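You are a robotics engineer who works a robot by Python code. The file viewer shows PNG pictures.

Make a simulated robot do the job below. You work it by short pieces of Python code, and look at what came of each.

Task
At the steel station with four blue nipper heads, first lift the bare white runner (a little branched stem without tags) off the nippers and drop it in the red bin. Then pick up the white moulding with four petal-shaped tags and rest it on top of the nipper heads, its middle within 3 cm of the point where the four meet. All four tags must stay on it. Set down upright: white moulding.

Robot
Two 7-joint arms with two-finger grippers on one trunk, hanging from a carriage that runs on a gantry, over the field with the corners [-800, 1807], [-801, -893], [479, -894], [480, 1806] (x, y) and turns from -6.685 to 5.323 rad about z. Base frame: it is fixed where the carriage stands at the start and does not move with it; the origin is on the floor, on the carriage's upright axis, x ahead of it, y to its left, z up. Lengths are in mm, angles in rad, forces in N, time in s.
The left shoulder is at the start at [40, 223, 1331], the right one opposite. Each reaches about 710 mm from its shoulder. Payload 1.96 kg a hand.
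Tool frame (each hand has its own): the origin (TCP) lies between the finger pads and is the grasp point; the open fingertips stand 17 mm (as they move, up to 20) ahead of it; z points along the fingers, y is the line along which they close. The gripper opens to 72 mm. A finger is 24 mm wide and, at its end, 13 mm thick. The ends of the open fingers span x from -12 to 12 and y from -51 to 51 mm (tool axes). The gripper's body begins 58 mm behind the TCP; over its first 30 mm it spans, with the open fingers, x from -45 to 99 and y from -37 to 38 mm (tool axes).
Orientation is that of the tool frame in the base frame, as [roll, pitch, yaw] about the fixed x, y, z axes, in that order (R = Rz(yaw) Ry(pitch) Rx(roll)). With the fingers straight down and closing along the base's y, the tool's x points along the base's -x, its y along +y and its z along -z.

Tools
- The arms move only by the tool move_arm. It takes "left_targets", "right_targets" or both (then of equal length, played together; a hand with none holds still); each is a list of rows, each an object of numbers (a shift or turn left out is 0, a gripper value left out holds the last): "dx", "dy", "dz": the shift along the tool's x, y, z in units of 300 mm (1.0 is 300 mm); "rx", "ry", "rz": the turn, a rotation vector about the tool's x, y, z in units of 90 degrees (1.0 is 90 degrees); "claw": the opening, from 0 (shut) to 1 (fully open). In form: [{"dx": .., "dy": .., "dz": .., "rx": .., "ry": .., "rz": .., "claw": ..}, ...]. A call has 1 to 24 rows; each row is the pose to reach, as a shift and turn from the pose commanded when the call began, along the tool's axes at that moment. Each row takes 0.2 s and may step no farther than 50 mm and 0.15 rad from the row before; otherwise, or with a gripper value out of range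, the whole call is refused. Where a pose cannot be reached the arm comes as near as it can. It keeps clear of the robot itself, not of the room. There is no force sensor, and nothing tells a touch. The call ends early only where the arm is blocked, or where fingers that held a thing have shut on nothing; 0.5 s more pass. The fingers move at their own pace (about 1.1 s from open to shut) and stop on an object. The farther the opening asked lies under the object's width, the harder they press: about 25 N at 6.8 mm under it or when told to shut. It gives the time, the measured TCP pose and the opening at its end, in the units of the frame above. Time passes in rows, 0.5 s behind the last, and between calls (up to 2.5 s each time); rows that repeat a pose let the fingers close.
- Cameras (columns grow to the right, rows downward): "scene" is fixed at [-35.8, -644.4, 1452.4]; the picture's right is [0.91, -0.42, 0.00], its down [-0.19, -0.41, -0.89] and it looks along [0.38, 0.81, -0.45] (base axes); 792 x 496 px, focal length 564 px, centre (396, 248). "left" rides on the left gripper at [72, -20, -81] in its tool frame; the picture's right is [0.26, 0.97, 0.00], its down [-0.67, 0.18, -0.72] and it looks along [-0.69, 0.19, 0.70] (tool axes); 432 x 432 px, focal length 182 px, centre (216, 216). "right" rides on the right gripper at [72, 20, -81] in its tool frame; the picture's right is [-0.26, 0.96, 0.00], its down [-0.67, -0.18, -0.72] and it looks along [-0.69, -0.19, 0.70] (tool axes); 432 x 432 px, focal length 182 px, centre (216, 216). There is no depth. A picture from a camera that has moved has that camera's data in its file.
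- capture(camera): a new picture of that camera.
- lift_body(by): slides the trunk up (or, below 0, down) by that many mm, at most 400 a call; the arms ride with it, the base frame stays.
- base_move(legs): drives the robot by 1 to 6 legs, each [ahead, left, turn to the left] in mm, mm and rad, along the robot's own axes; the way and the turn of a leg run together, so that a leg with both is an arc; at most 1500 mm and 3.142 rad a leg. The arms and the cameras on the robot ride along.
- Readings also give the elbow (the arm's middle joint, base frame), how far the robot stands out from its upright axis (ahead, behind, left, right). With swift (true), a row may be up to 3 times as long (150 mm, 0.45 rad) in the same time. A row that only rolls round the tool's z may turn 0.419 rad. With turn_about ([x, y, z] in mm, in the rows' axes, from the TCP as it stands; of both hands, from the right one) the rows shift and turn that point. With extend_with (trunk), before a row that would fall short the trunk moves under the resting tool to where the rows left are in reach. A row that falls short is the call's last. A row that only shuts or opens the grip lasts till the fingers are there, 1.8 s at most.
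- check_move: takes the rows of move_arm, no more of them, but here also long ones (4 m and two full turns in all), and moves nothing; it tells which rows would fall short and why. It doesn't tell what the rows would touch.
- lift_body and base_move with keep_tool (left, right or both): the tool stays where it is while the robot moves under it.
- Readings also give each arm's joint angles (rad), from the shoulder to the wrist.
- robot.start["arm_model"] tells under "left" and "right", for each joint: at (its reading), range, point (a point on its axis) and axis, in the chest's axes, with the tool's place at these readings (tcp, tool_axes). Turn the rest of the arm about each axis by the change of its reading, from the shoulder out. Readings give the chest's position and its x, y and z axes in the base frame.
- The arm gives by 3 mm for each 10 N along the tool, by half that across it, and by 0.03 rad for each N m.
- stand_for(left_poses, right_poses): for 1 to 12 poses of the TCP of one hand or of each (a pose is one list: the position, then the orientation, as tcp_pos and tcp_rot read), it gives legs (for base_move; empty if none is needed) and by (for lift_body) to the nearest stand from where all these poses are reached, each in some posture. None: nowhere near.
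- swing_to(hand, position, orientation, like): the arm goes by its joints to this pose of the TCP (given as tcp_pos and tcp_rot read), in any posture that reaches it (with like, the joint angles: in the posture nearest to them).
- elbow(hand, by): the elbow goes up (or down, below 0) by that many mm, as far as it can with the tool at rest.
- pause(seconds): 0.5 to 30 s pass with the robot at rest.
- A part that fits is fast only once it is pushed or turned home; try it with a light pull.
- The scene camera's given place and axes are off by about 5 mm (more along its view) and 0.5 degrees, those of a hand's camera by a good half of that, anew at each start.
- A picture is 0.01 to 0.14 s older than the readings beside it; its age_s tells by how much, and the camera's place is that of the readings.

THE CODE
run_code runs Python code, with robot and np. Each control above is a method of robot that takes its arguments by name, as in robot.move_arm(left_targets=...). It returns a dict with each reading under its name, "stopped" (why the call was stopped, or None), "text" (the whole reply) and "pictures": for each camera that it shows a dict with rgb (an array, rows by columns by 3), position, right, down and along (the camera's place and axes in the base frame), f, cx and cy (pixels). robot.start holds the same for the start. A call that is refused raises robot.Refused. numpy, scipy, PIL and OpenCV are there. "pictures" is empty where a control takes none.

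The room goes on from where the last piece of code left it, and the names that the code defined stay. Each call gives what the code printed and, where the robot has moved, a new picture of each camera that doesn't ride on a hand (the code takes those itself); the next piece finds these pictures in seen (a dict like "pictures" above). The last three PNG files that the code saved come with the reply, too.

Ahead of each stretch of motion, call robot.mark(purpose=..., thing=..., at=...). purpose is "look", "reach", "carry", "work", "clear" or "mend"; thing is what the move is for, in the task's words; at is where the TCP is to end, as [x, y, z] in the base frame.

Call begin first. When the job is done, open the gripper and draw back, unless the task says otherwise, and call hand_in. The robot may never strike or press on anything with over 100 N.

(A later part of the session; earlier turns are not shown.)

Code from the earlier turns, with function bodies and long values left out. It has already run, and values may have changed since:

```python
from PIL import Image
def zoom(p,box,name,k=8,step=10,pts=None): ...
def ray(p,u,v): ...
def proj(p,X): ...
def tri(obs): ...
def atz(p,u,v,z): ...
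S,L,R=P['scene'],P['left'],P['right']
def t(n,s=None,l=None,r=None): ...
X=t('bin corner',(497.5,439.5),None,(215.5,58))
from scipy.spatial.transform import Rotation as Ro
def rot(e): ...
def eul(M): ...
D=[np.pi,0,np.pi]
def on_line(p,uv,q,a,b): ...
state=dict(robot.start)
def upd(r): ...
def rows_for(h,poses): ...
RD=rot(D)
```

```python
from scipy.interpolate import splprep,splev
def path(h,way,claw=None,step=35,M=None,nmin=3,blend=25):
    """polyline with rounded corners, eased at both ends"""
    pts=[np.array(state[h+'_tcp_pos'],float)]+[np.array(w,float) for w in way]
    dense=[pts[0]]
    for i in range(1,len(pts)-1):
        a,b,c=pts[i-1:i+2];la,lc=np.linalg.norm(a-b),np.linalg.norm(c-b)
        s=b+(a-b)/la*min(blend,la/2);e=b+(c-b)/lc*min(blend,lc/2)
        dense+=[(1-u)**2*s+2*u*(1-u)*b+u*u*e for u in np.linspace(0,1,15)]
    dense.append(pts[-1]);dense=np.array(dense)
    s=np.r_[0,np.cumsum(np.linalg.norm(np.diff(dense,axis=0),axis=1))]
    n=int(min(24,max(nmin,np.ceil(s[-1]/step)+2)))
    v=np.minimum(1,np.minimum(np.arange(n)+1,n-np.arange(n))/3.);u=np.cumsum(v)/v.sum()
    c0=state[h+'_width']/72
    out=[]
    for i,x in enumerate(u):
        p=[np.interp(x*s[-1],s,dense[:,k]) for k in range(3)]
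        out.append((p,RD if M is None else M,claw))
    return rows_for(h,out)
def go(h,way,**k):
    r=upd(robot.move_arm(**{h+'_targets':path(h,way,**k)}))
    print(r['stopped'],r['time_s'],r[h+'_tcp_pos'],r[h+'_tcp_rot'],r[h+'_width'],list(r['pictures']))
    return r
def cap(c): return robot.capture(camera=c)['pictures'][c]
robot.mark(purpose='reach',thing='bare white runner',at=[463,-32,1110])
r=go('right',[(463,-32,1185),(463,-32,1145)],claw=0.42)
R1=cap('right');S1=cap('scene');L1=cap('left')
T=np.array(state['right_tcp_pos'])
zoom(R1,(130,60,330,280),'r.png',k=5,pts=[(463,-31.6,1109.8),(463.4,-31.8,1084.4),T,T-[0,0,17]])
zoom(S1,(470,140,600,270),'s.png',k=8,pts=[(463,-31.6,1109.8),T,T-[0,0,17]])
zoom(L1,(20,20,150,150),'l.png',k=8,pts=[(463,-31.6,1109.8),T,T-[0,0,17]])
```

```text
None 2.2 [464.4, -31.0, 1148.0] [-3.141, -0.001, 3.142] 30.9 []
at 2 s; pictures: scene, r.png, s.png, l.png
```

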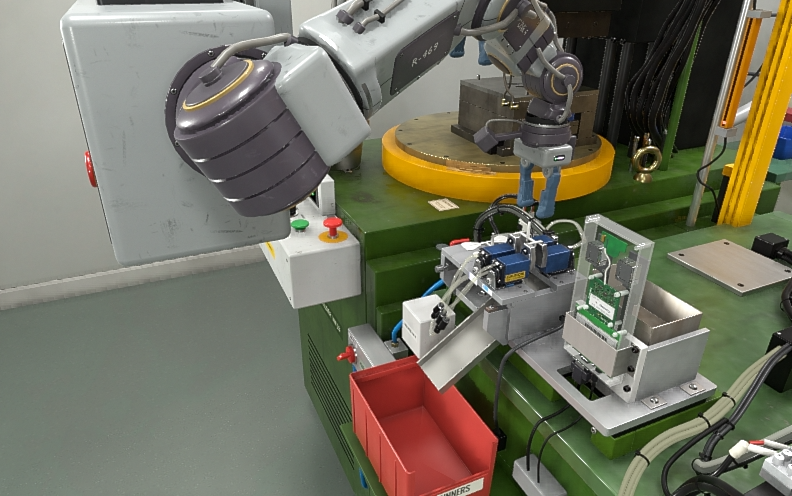

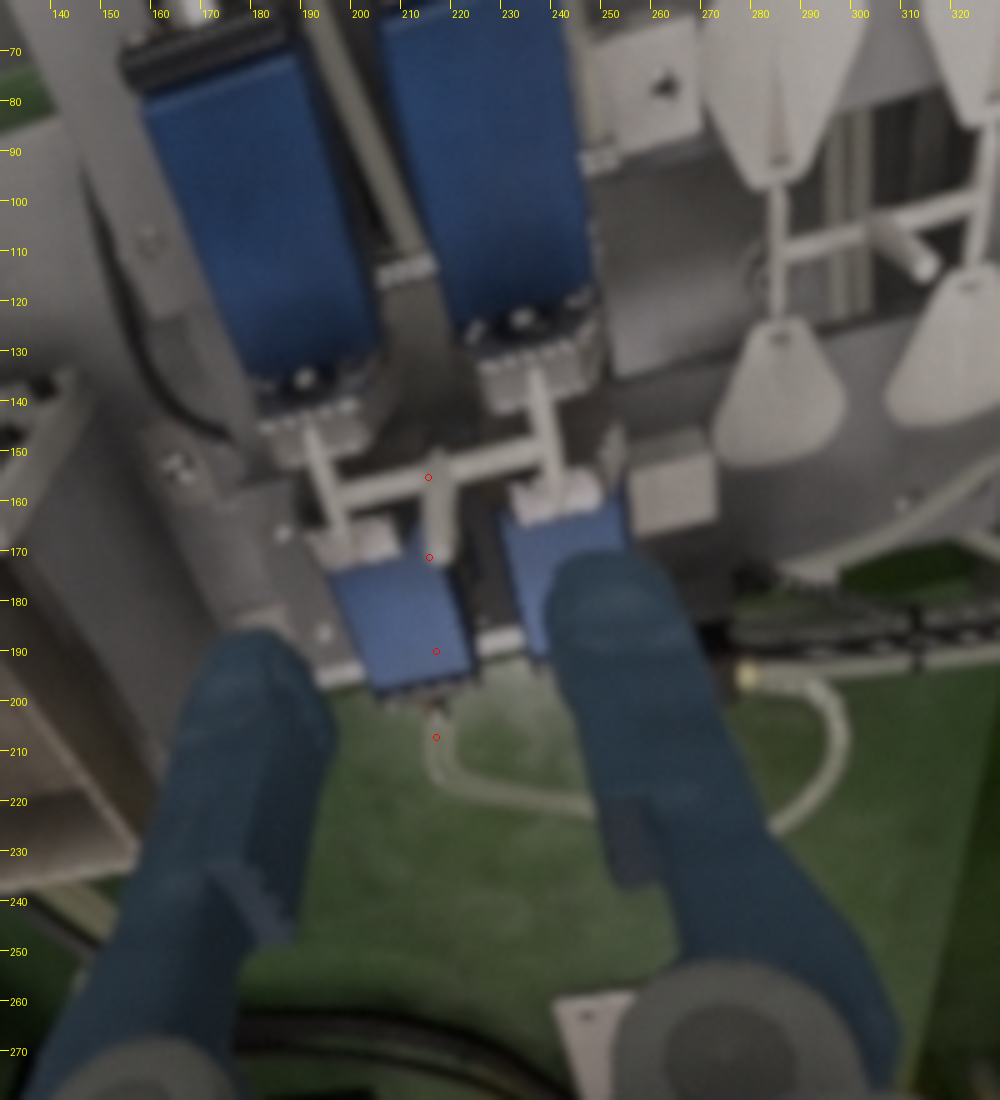

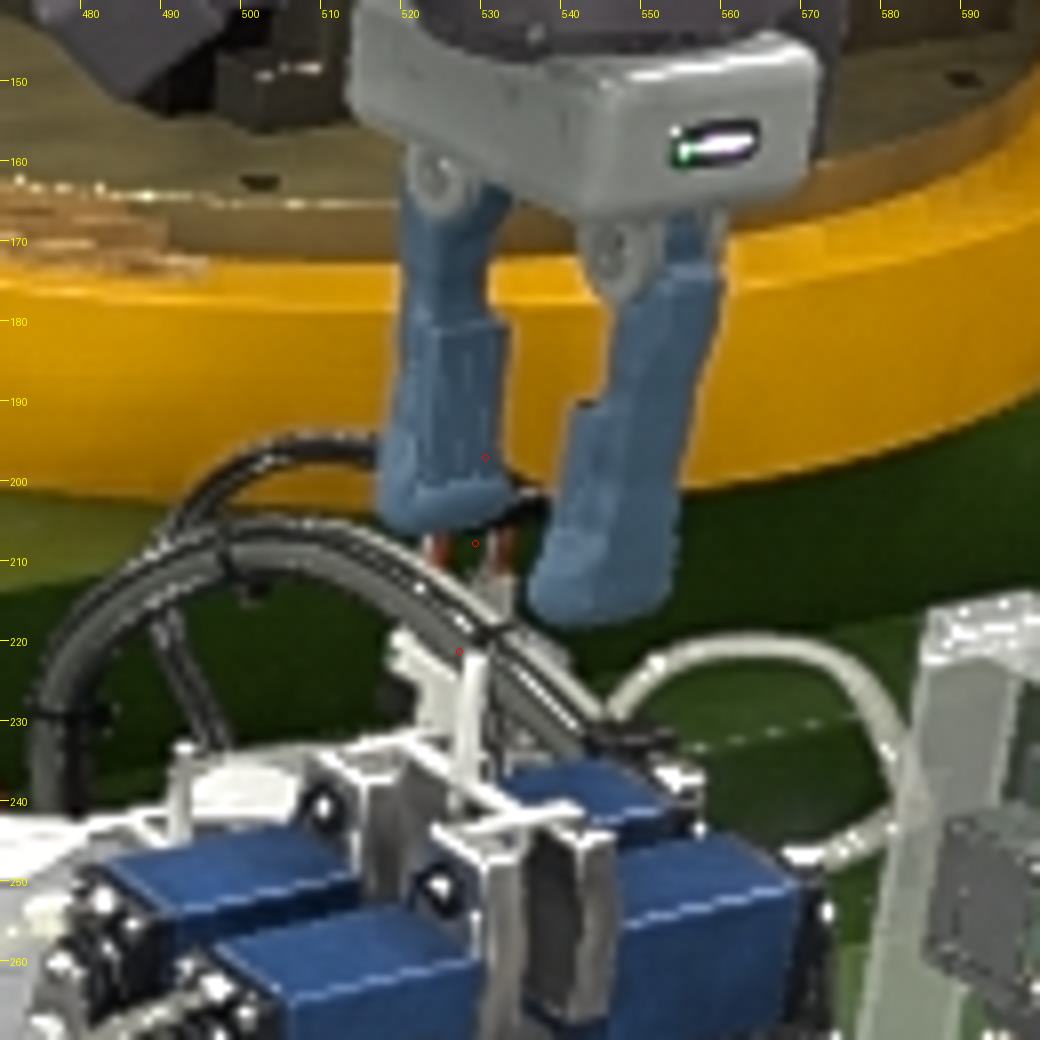

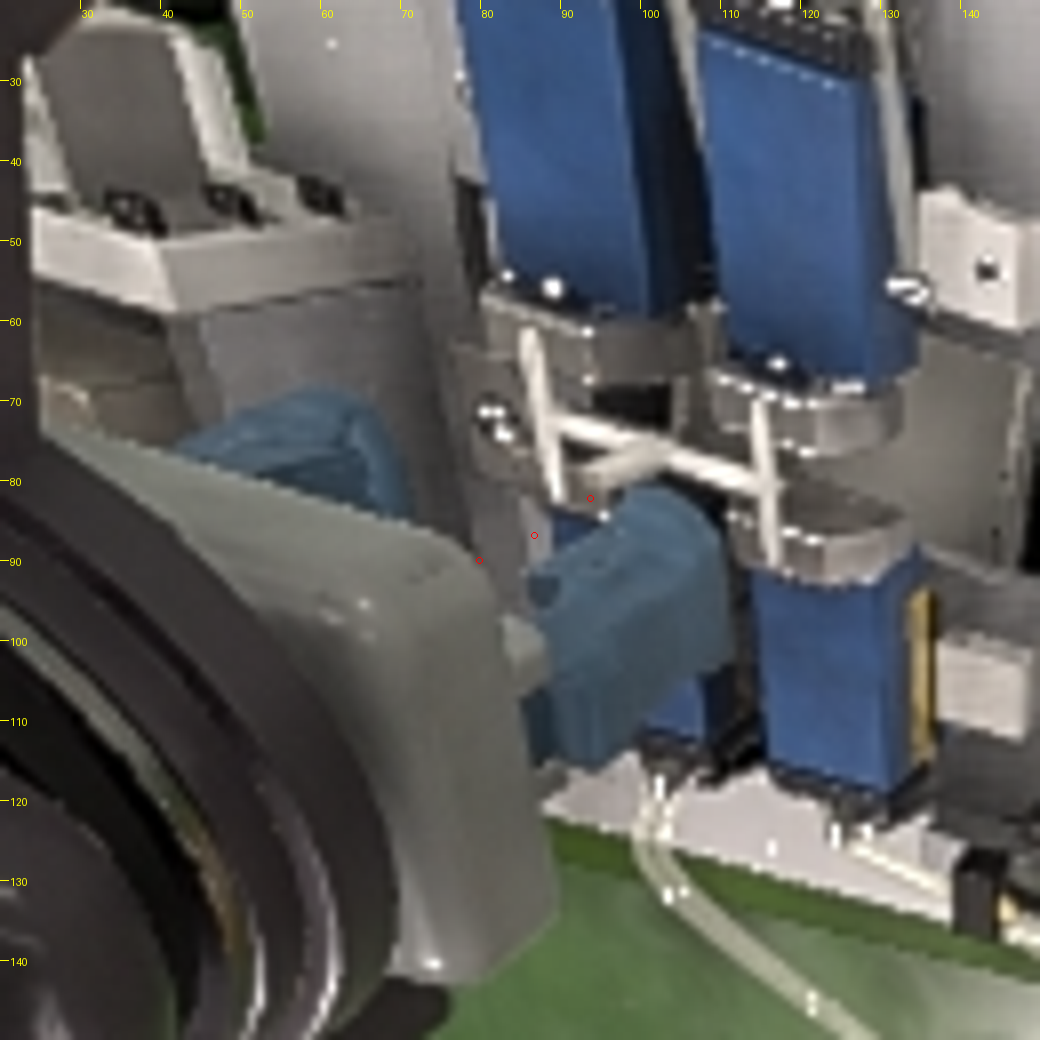

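```python
r=robot.capture(camera='right');print(r['text'])
print(R1['position'],r['pictures']['right']['position'])
for n,a,b,l,s in [('rtop',(314.7,143.7),(217.7,170),(93.5,79.7),(529.3,222)),('rbase',(307.5,136),(217.7,154),(102,76.5),(528.3,237)),('mtop',(364,112.5),(315,113.3),(167.3,91),(493.2,233.3)),('mbase',(354,107.5),(305.5,105.7),(170,88),(492,245))]:
    print(n,tri([(R,*a),(R1,*b)]),tri([(R,*a),(R1,*b),(L,*l),(S,*s)]))
Image.fromarray(R1['rgb']).resize((1080,1080),Image.LANCZOS).save('r.png')
```

```text
taken
[ 391.8  -12.  1228.3] [ 391.8  -12.  1228.3]
rtop (array([ 462.5,  -29.8, 1111.3]), [array([-0.1, -0.8]), array([0.3, 1.4])]) (array([ 463. ,  -31.1, 1109.5]), [array([-1.7, -0.7]), array([-1.2,  1.1]), array([0.8, 2.7]), array([-2.1, -0.5])])
rbase (array([ 463.1,  -29.9, 1084.7]), [array([-0. , -0.5]), array([0.1, 0.9])]) (array([ 463.4,  -31.2, 1084. ]), [array([-1.1, -0.3]), array([-1.3,  1.1]), array([0.3, 2.7]), array([-2.6, -0. ])])
mtop (array([ 459.7,   53.2, 1064.7]), [array([ 0.2, -0.6]), array([-0.2,  1. ])]) (array([ 463.7,   57.3, 1053.6]), [array([-1.8, -0.8]), array([-0.6,  0.5]), array([-0. ,  2.1]), array([-1.6, -0.9])])
mbase (array([ 463.4,   56.9, 1031.9]), [array([ 0.1, -0.3]), array([-0.1,  0.5])]) (array([ 463.5,   56.9, 1030.7]), [array([-0.3, -0.5]), array([-0.6,  0.2]), array([-0.5,  1.7]), array([-1.5, -0. ])])
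at 2 s; pictures: r.png
```

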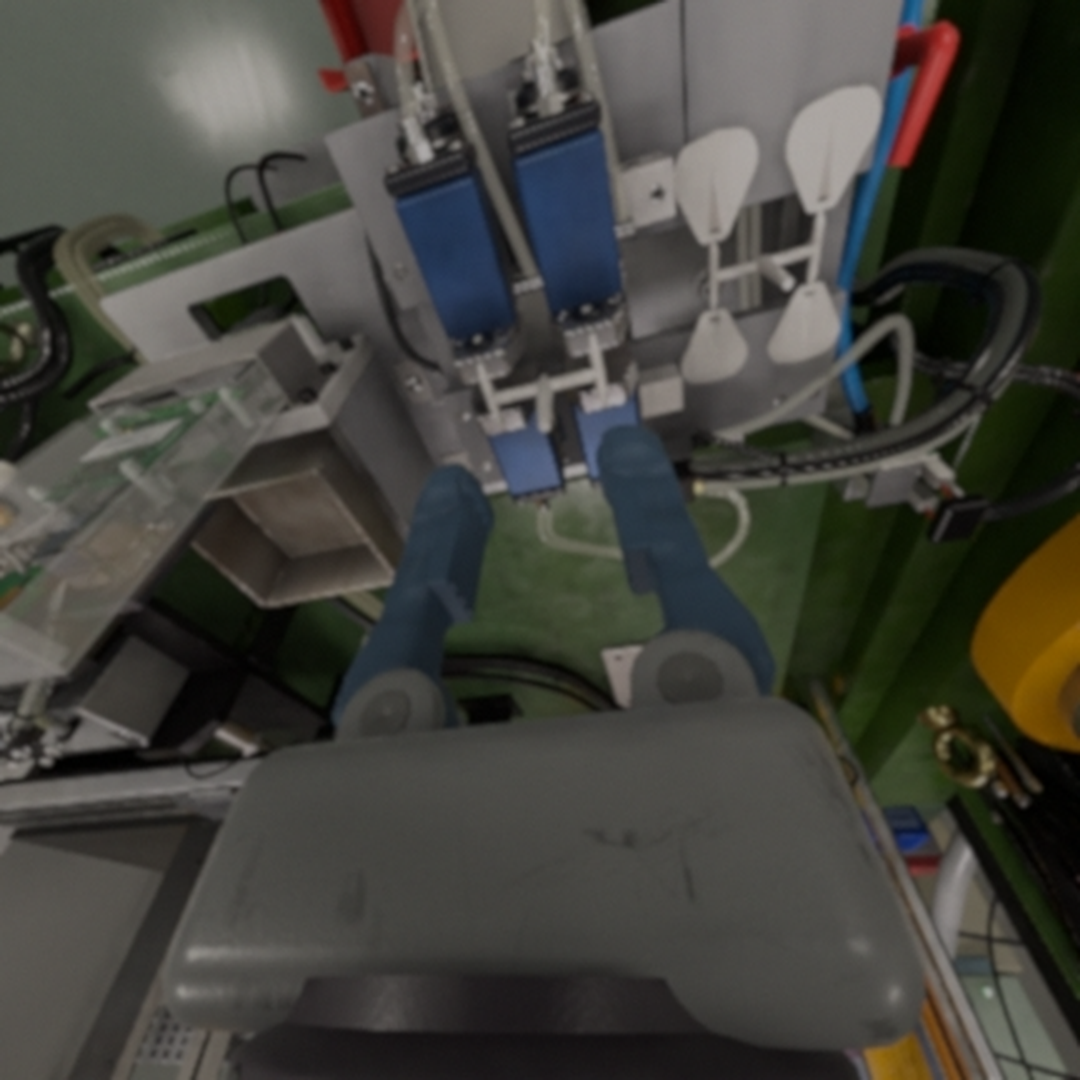

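```python
robot.mark(purpose='reach',thing='bare white runner',at=[463,-31,1110])
rows=path('right',[(463,-30.7,1110.5)],nmin=4)
rows.append(dict(rows[-1],claw=0.0))
r=upd(robot.move_arm(right_targets=rows));print(r['text'])
R2=cap('right');S2=cap('scene')
T=np.array(state['right_tcp_pos'])
zoom(R2,(150,110,290,260),'r.png',k=7,pts=[T,T-[0,0,17]])
zoom(S2,(470,160,600,290),'s.png',k=8)
```

```text
time_s: 4.7
left_tcp_pos: [442.7, 135.4, 1334.5]
left_tcp_rot: [3.14, 0.0, -3.141]
left_width: 72.1
left_joint angles: [2.686, -0.079, 0.244, 1.374, 0.145, -1.306, 0.113]
left_elbow: [176.7, 196.1, 1551.5]
right_tcp_pos: [461.7, -30.3, 1108.2]
right_tcp_rot: [-3.141, 0.001, 3.142]
right_width: 4.0
right_joint angles: [2.004, -0.199, 0.679, 1.133, 0.778, -0.768, -0.113]
right_elbow: [277.4, -153.8, 1413.7]
right joints allow a turn about the tool's z of: [3.665, -3.491]
trunk travel left (down, up): [-654.0, 186.0]
robot x, y, heading: [3.4, 1.2, 0.0]
stands out: [507.0, 94.0, 277.0, 283.0]
chest position: [0.4, 1.0, 1331.6]
chest axes: [[1.0, 0.0, 0.0], [0.0, 1.0, 0.0], [0.0, 0.0, 1.0]]
at 5 s; pictures: scene, r.png, s.png
```

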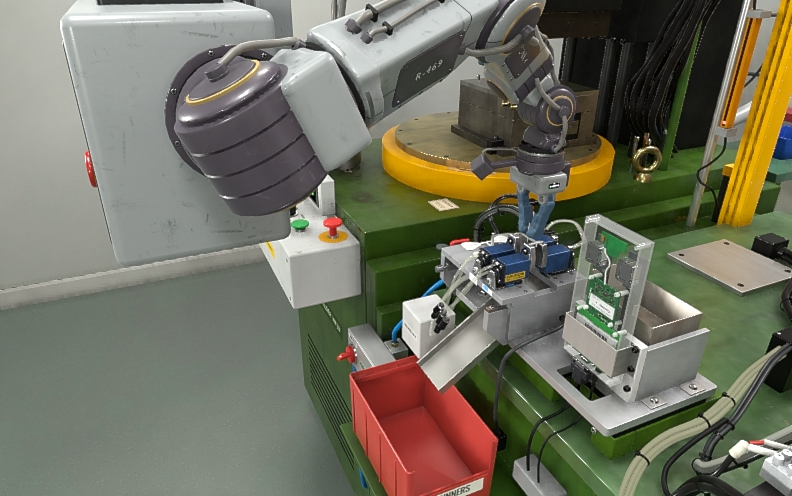

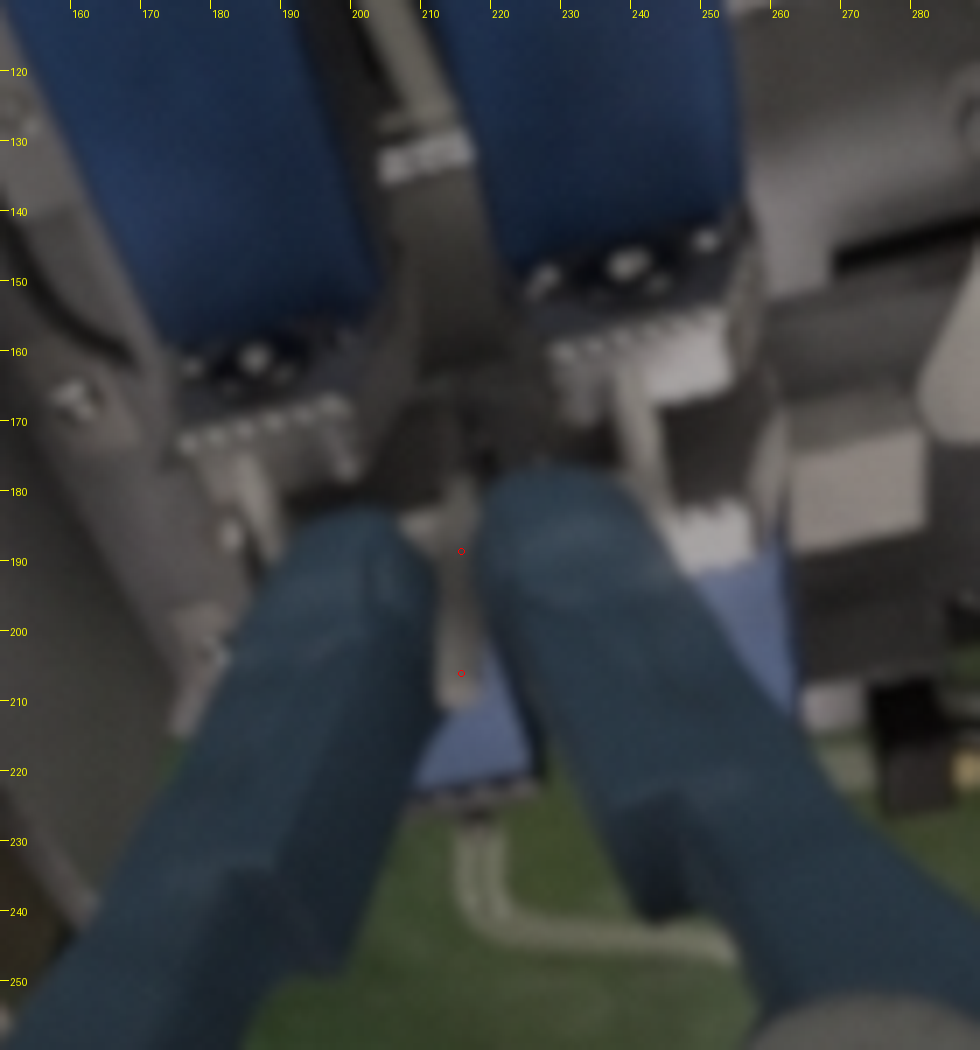

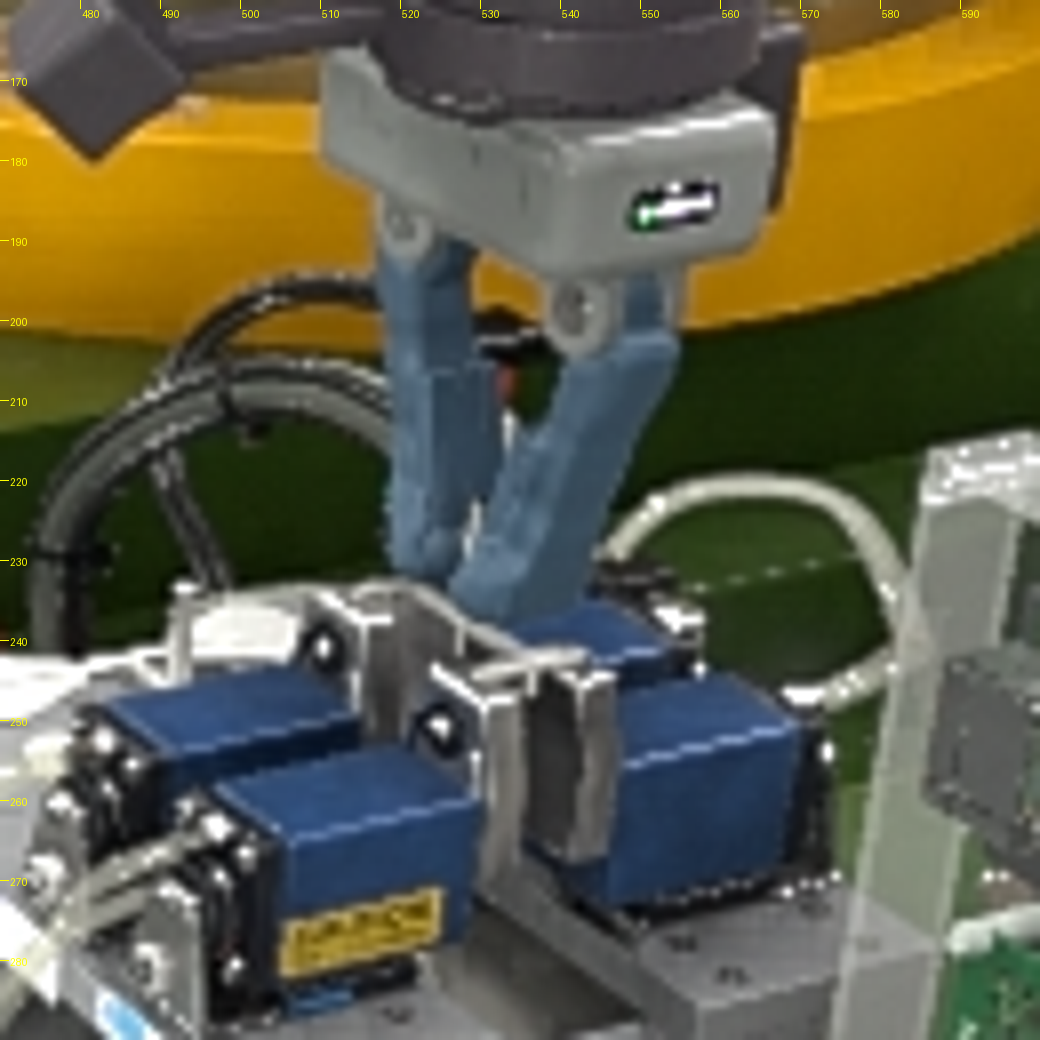

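```python
rows=path('right',[(462,-30.5,1160),(268,-85,1135),(268,-85,840)],step=30,blend=60)
pp=np.array([[0,0,0]]+[[q['dx'],q['dy'],q['dz']] for q in rows])*300
print(len(rows),np.linalg.norm(np.diff(pp,axis=0),axis=1).max())
c=robot.check_move(right_targets=rows)['text'];print(c)
if 'every row' in c:
    robot.mark(purpose='carry',thing='bare white runner',at=[268,-85,840])
    r=upd(robot.move_arm(right_targets=rows));print(r['text'])
    R3=cap('right');S3=cap('scene')
    Image.fromarray(R3['rgb']).resize((1080,1080),Image.LANCZOS).save('r.png')
    zoom(S3,(320,290,520,496),'s.png',k=5,step=20)
```

```text
20 28.568588312431793
every row is in reach
time_s: 9.1
left_tcp_pos: [442.7, 135.4, 1334.5]
left_tcp_rot: [3.14, 0.0, -3.141]
left_width: 72.1
left_joint angles: [2.686, -0.079, 0.244, 1.375, 0.145, -1.302, 0.113]
left_elbow: [174.4, 194.2, 1550.1]
right_tcp_pos: [266.0, -83.8, 838.3]
right_tcp_rot: [-3.141, 0.001, 3.142]
right_width: 4.0
right_joint angles: [1.372, -0.075, 0.534, 1.546, 0.546, 0.176, 0.063]
right_elbow: [289.3, -188.9, 1257.0]
right joints allow a turn about the tool's z of: [4.363, -3.316]
trunk travel left (down, up): [-654.0, 186.0]
robot x, y, heading: [3.4, 1.2, 0.0]
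stands out: [487.0, 94.0, 277.0, 279.0]
chest position: [-0.3, 1.7, 1330.9]
chest axes: [[1.0, 0.0, 0.0], [0.0, 1.0, 0.0], [0.0, 0.0, 1.0]]
at 9 s; pictures: scene, r.png, s.png
```

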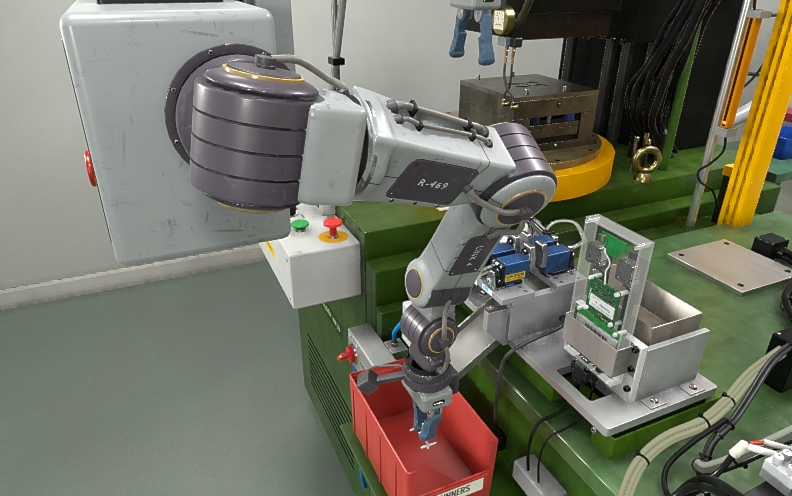

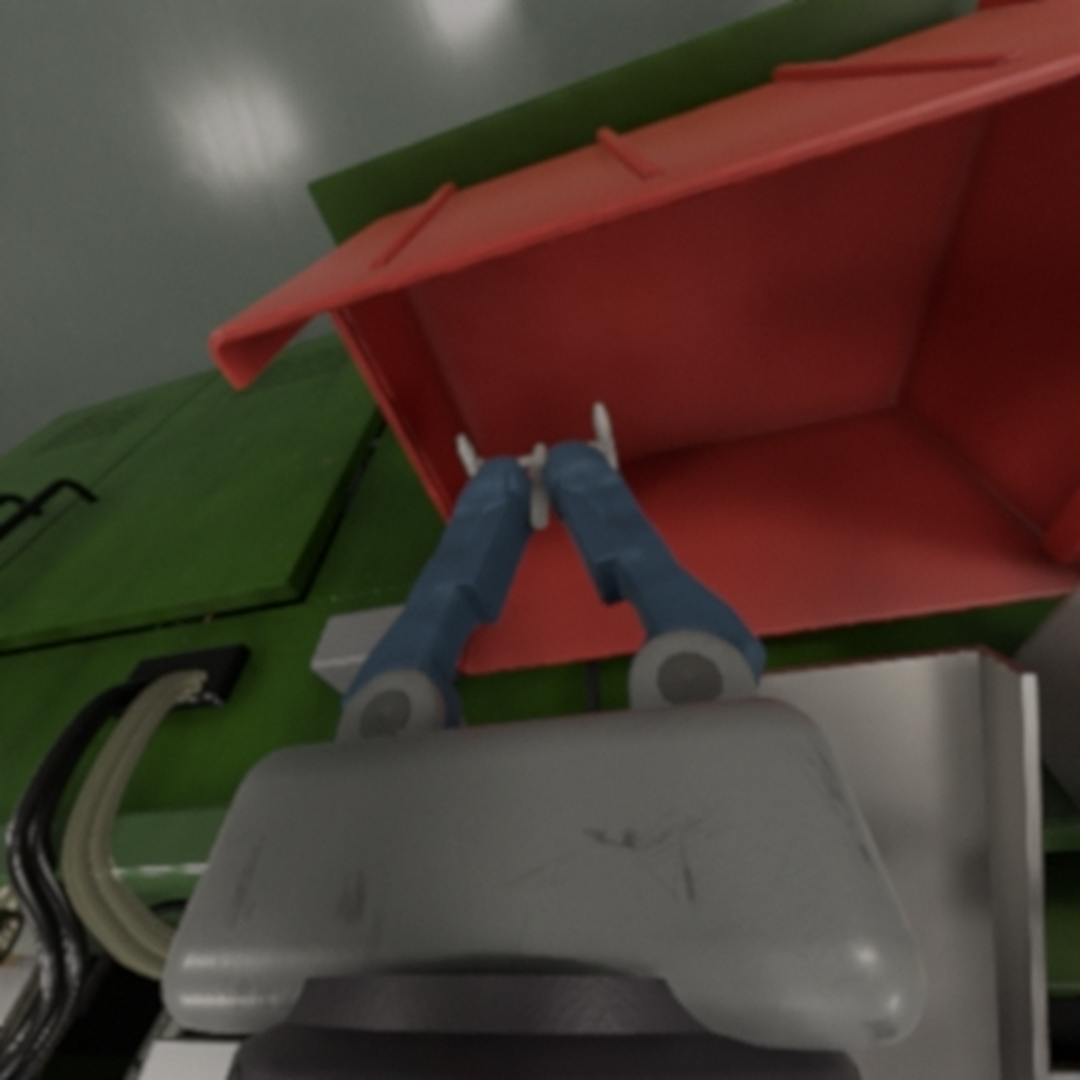

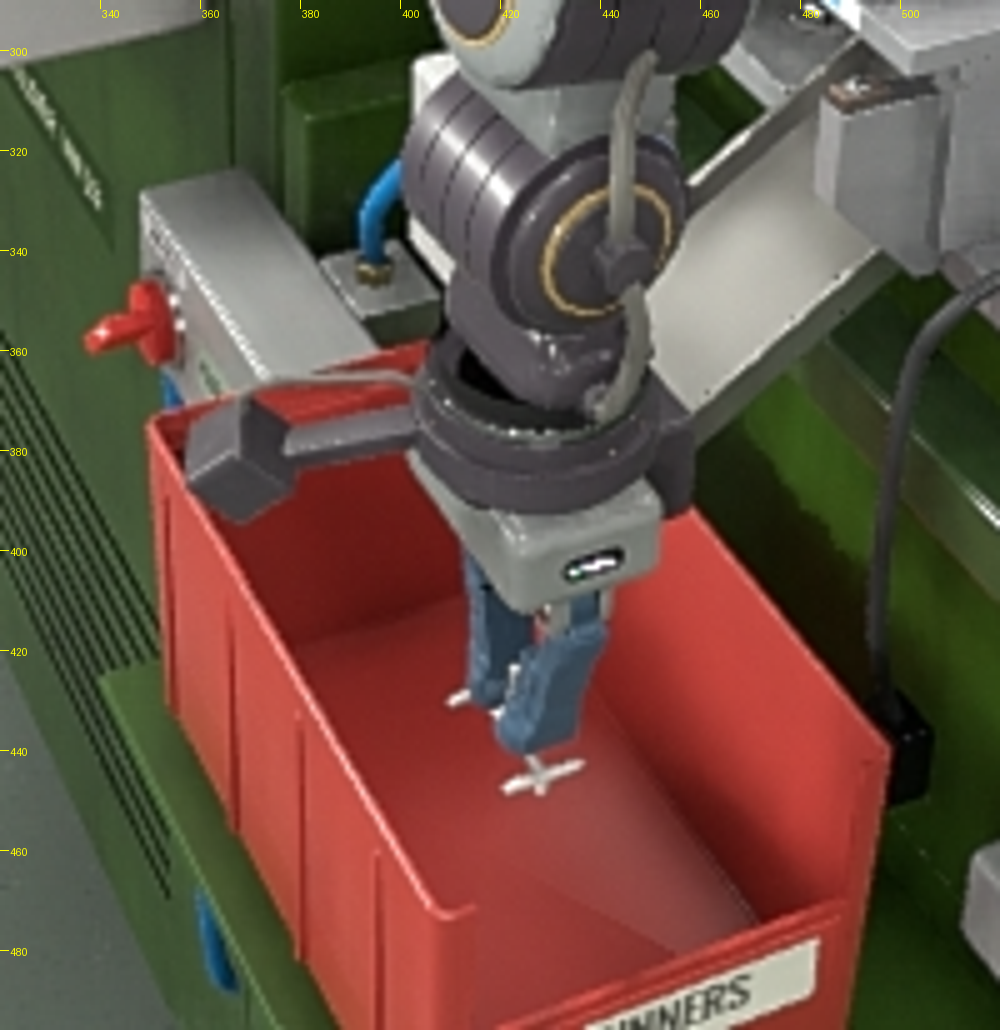

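```python
print(proj(S,(370,-215,1253)))
robot.mark(purpose='clear',thing='bare white runner',at=[370,-160,1275])
r=upd(robot.move_arm(right_targets=[dict(claw=1.0)]));print(r['stopped'],r['right_width'])
R4=cap('right');S4=cap('scene')
Image.fromarray(R4['rgb']).resize((864,864),Image.LANCZOS).save('r.png')
zoom(S4,(320,290,520,496),'s.png',k=5,step=20)
rows=path('right',[(266,-90,1100),(370,-160,1275)],step=40,blend=90)
print(len(rows),robot.check_move(right_targets=rows)['text'])
```

```text
(np.float64(575.6509304184984), np.float64(176.63360877984405))
None 71.7
14 every row is in reach
at 11 s; pictures: scene, r.png, s.png
```

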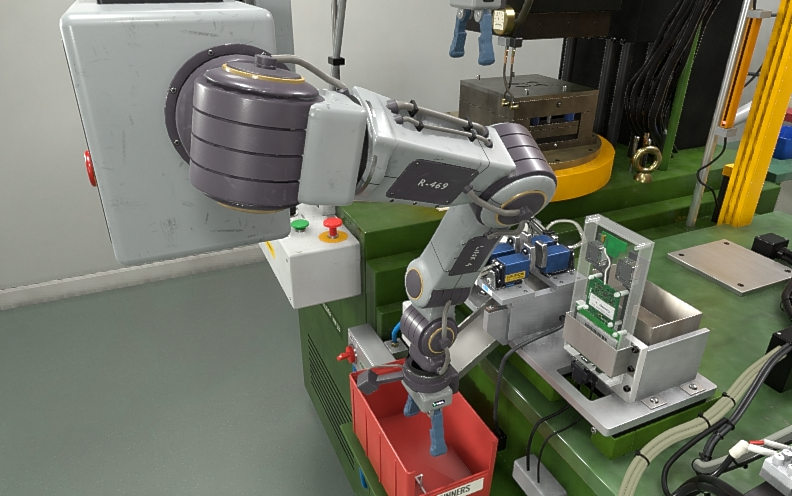

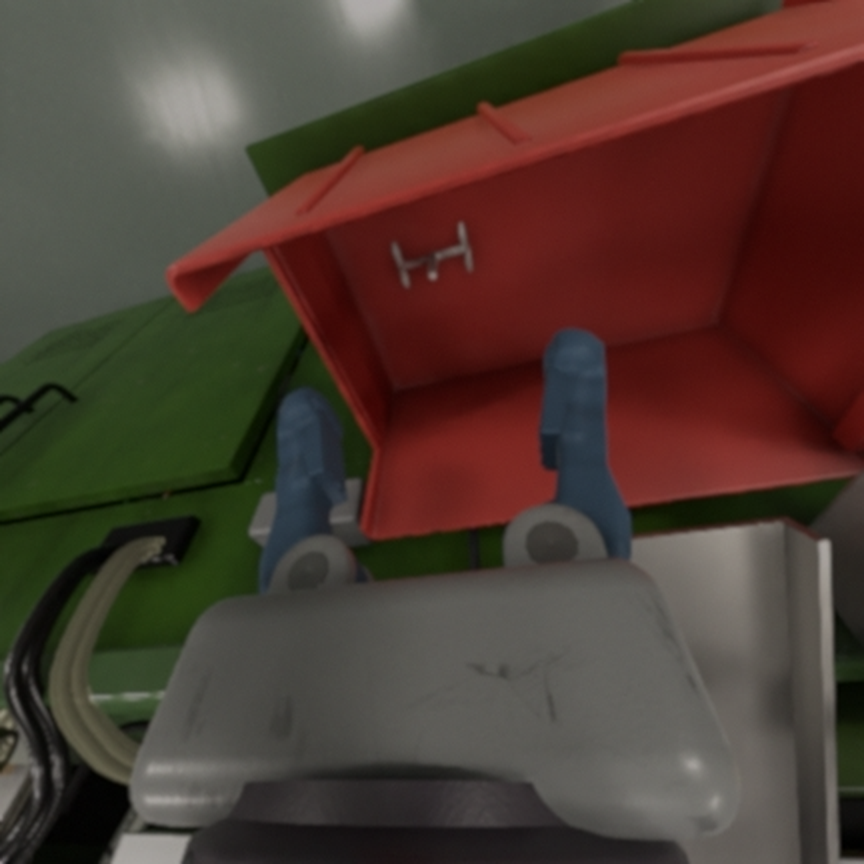

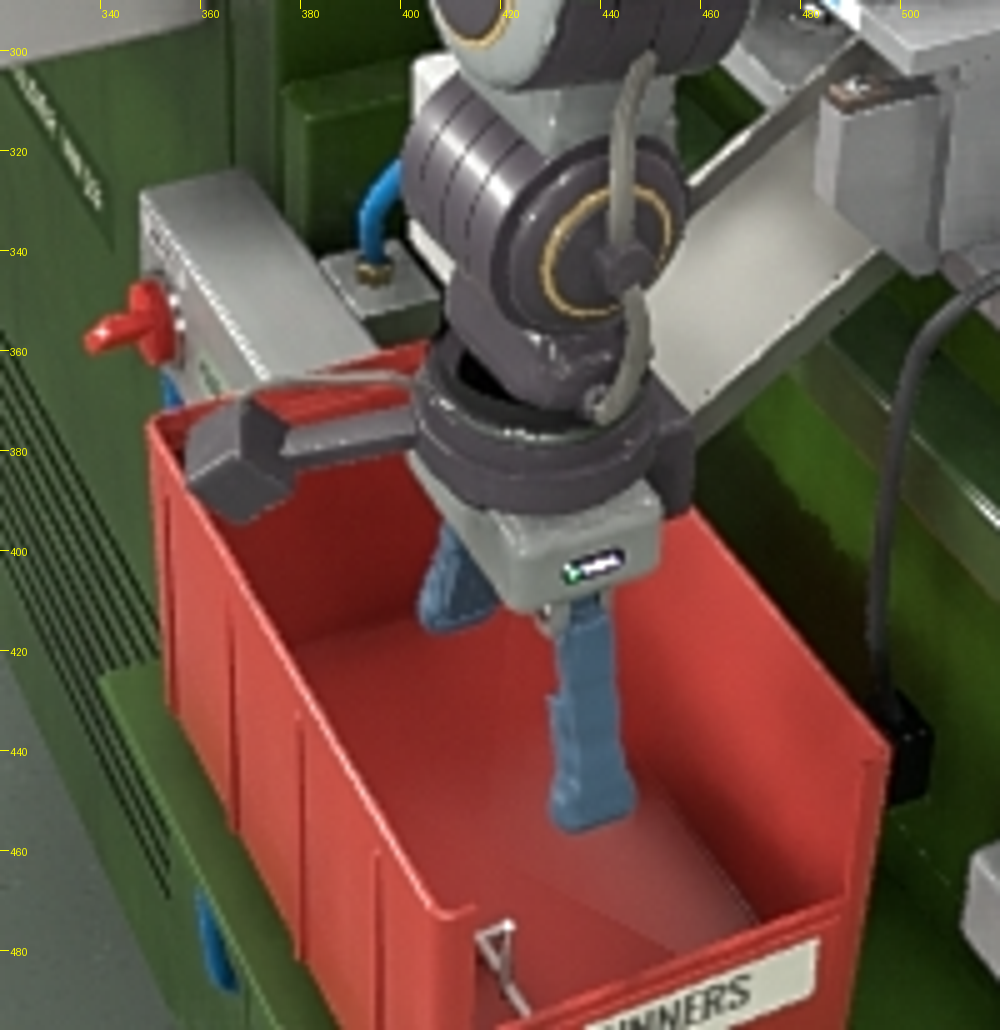

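```python
r=upd(robot.move_arm(right_targets=rows));print(r['stopped'],r['right_tcp_pos'])
assert r['stopped'] is None
robot.mark(purpose='reach',thing='white moulding',at=[463.5,57,1058])
r=upd(robot.base_move(legs=[[10,-55,0]]));print(r['text'])
assert r['stopped'] is None
print(robot.check_move(left_targets=rows_for('left',[(p,RD,None) for p in [(463,57,1120),(463,57,1055),(463,57,1140),(463,-32,1140),(463,-32,1108),(463,-32,1200)]]))['text'])
r=go('left',[(463.5,57,1170),(463.5,57,1090)],claw=0.36,blend=50)
L2=cap('left');S5=cap('scene');R5=cap('right')
T=np.array(state['left_tcp_pos'])
pts=[(463.7,57.3,1053.6),(463.5,56.9,1030.7),T,T-[0,0,17]]
zoom(L2,(110,70,310,270),'l.png',k=5,pts=pts)
zoom(S5,(440,160,570,290),'s.png',k=8)
```

```text
None [371.3, -163.4, 1274.5]
time_s: 15.0
left_tcp_pos: [452.2, 79.4, 1334.5]
left_tcp_rot: [3.14, 0.0, -3.141]
left_width: 72.1
left_joint angles: [2.686, -0.079, 0.244, 1.374, 0.145, -1.304, 0.113]
left_elbow: [191.9, 137.4, 1555.2]
right_tcp_pos: [382.7, -218.7, 1275.0]
right_tcp_rot: [-3.141, 0.001, 3.142]
right_width: 71.7
right_joint angles: [2.615, 0.356, 0.801, 1.817, 1.049, -0.853, -0.265]
right_elbow: [194.1, -349.3, 1540.8]
trunk travel left (down, up): [-655.0, 185.0]
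robot x, y, heading: [8.6, -54.2, 0.006]
stands out: [487.0, 94.0, 277.0, 363.0]
chest position: [9.5, -55.6, 1332.3]
chest axes: [[1.0, 0.0, 0.0], [0.0, 1.0, 0.0], [0.0, 0.0, 1.0]]
every row is in reach
None 17.4 [462.9, 56.6, 1091.3] [3.14, 0.0, -3.141] 26.2 []
at 17 s; pictures: scene, l.png, s.png
```

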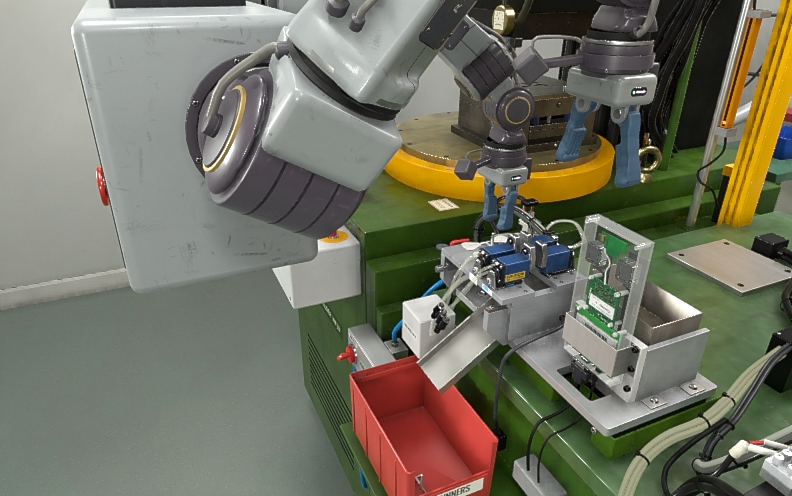

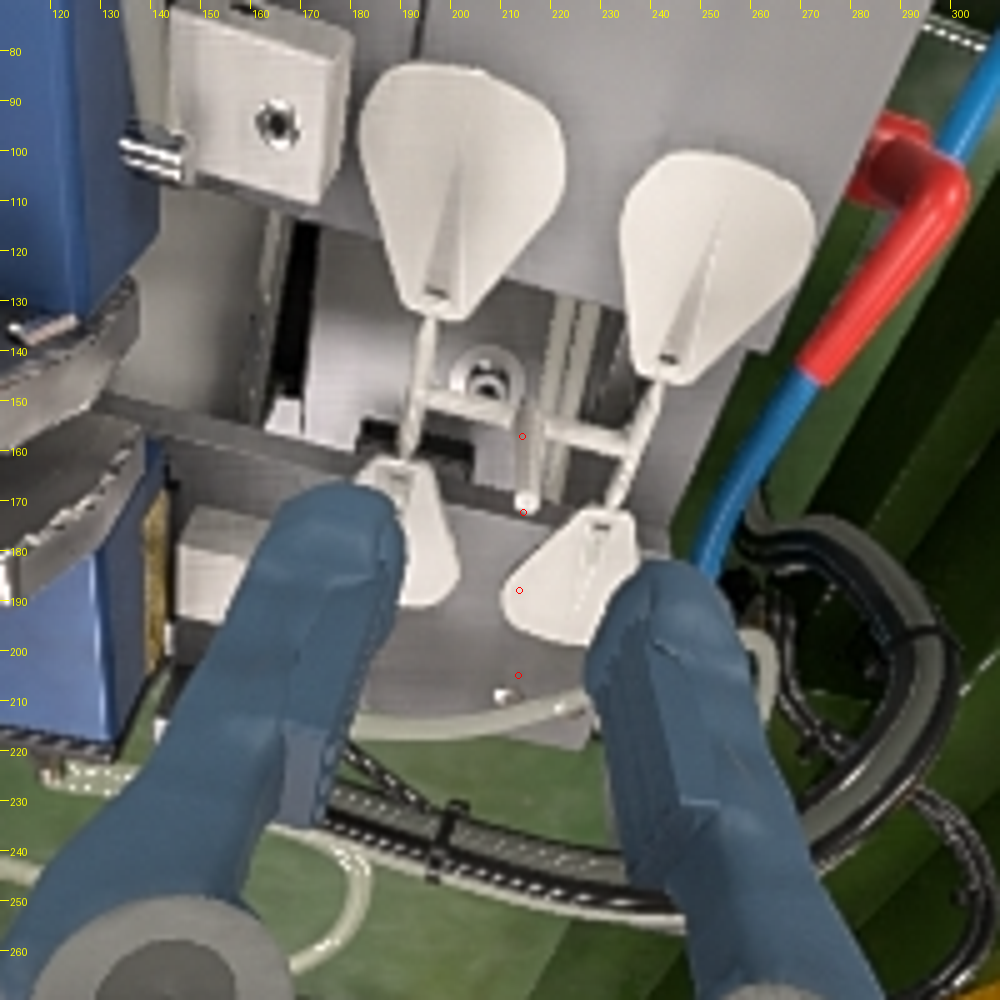

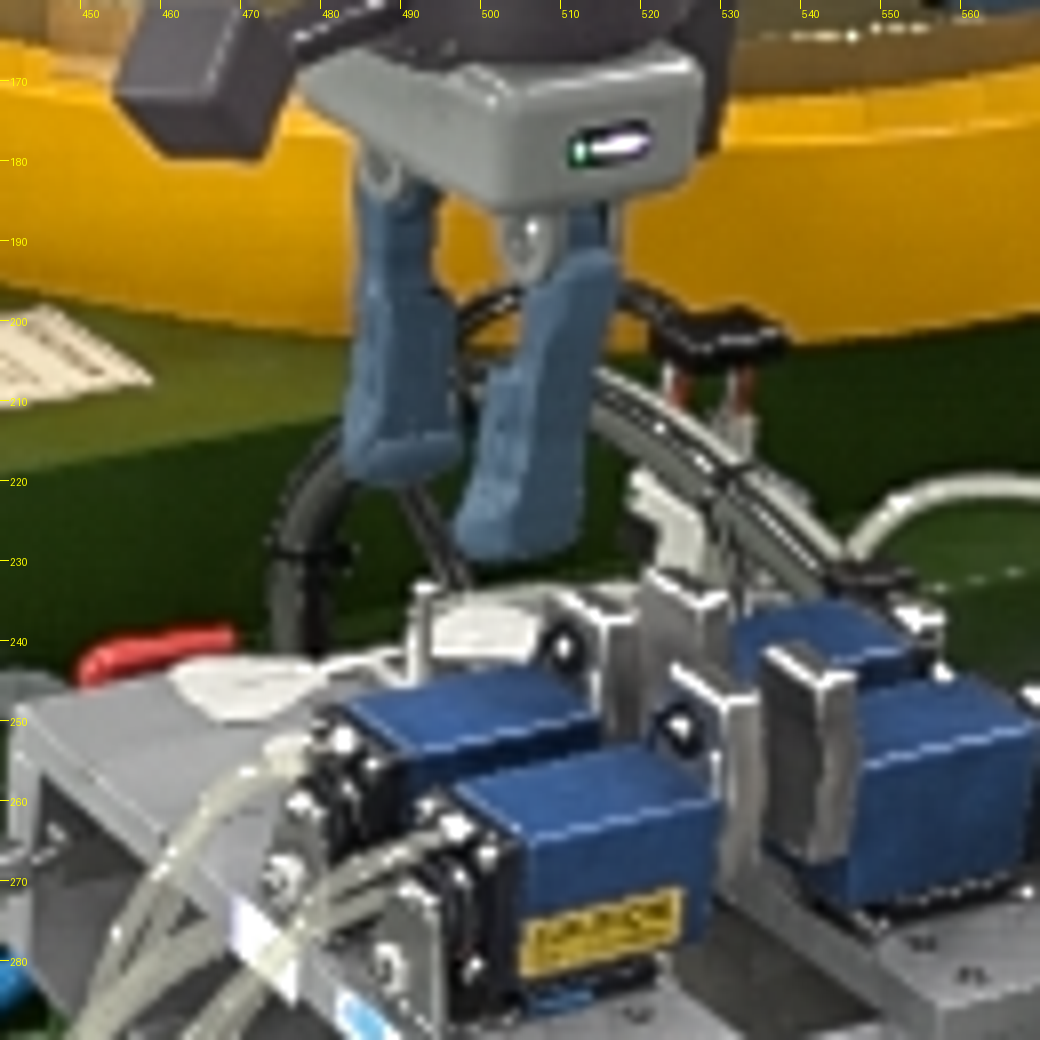

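```python
zoom(L2,(100,150,320,320),'l.png',k=6)
zoom(R1,(112,150,332,320),'r.png',k=6)
zoom(L2,(20,60,200,240),'l2.png',k=6)
print(L2['position']-T)
```

```text
[-71.7 -18.   81.4]
at 17 s; pictures: l.png, r.png, l2.png
```

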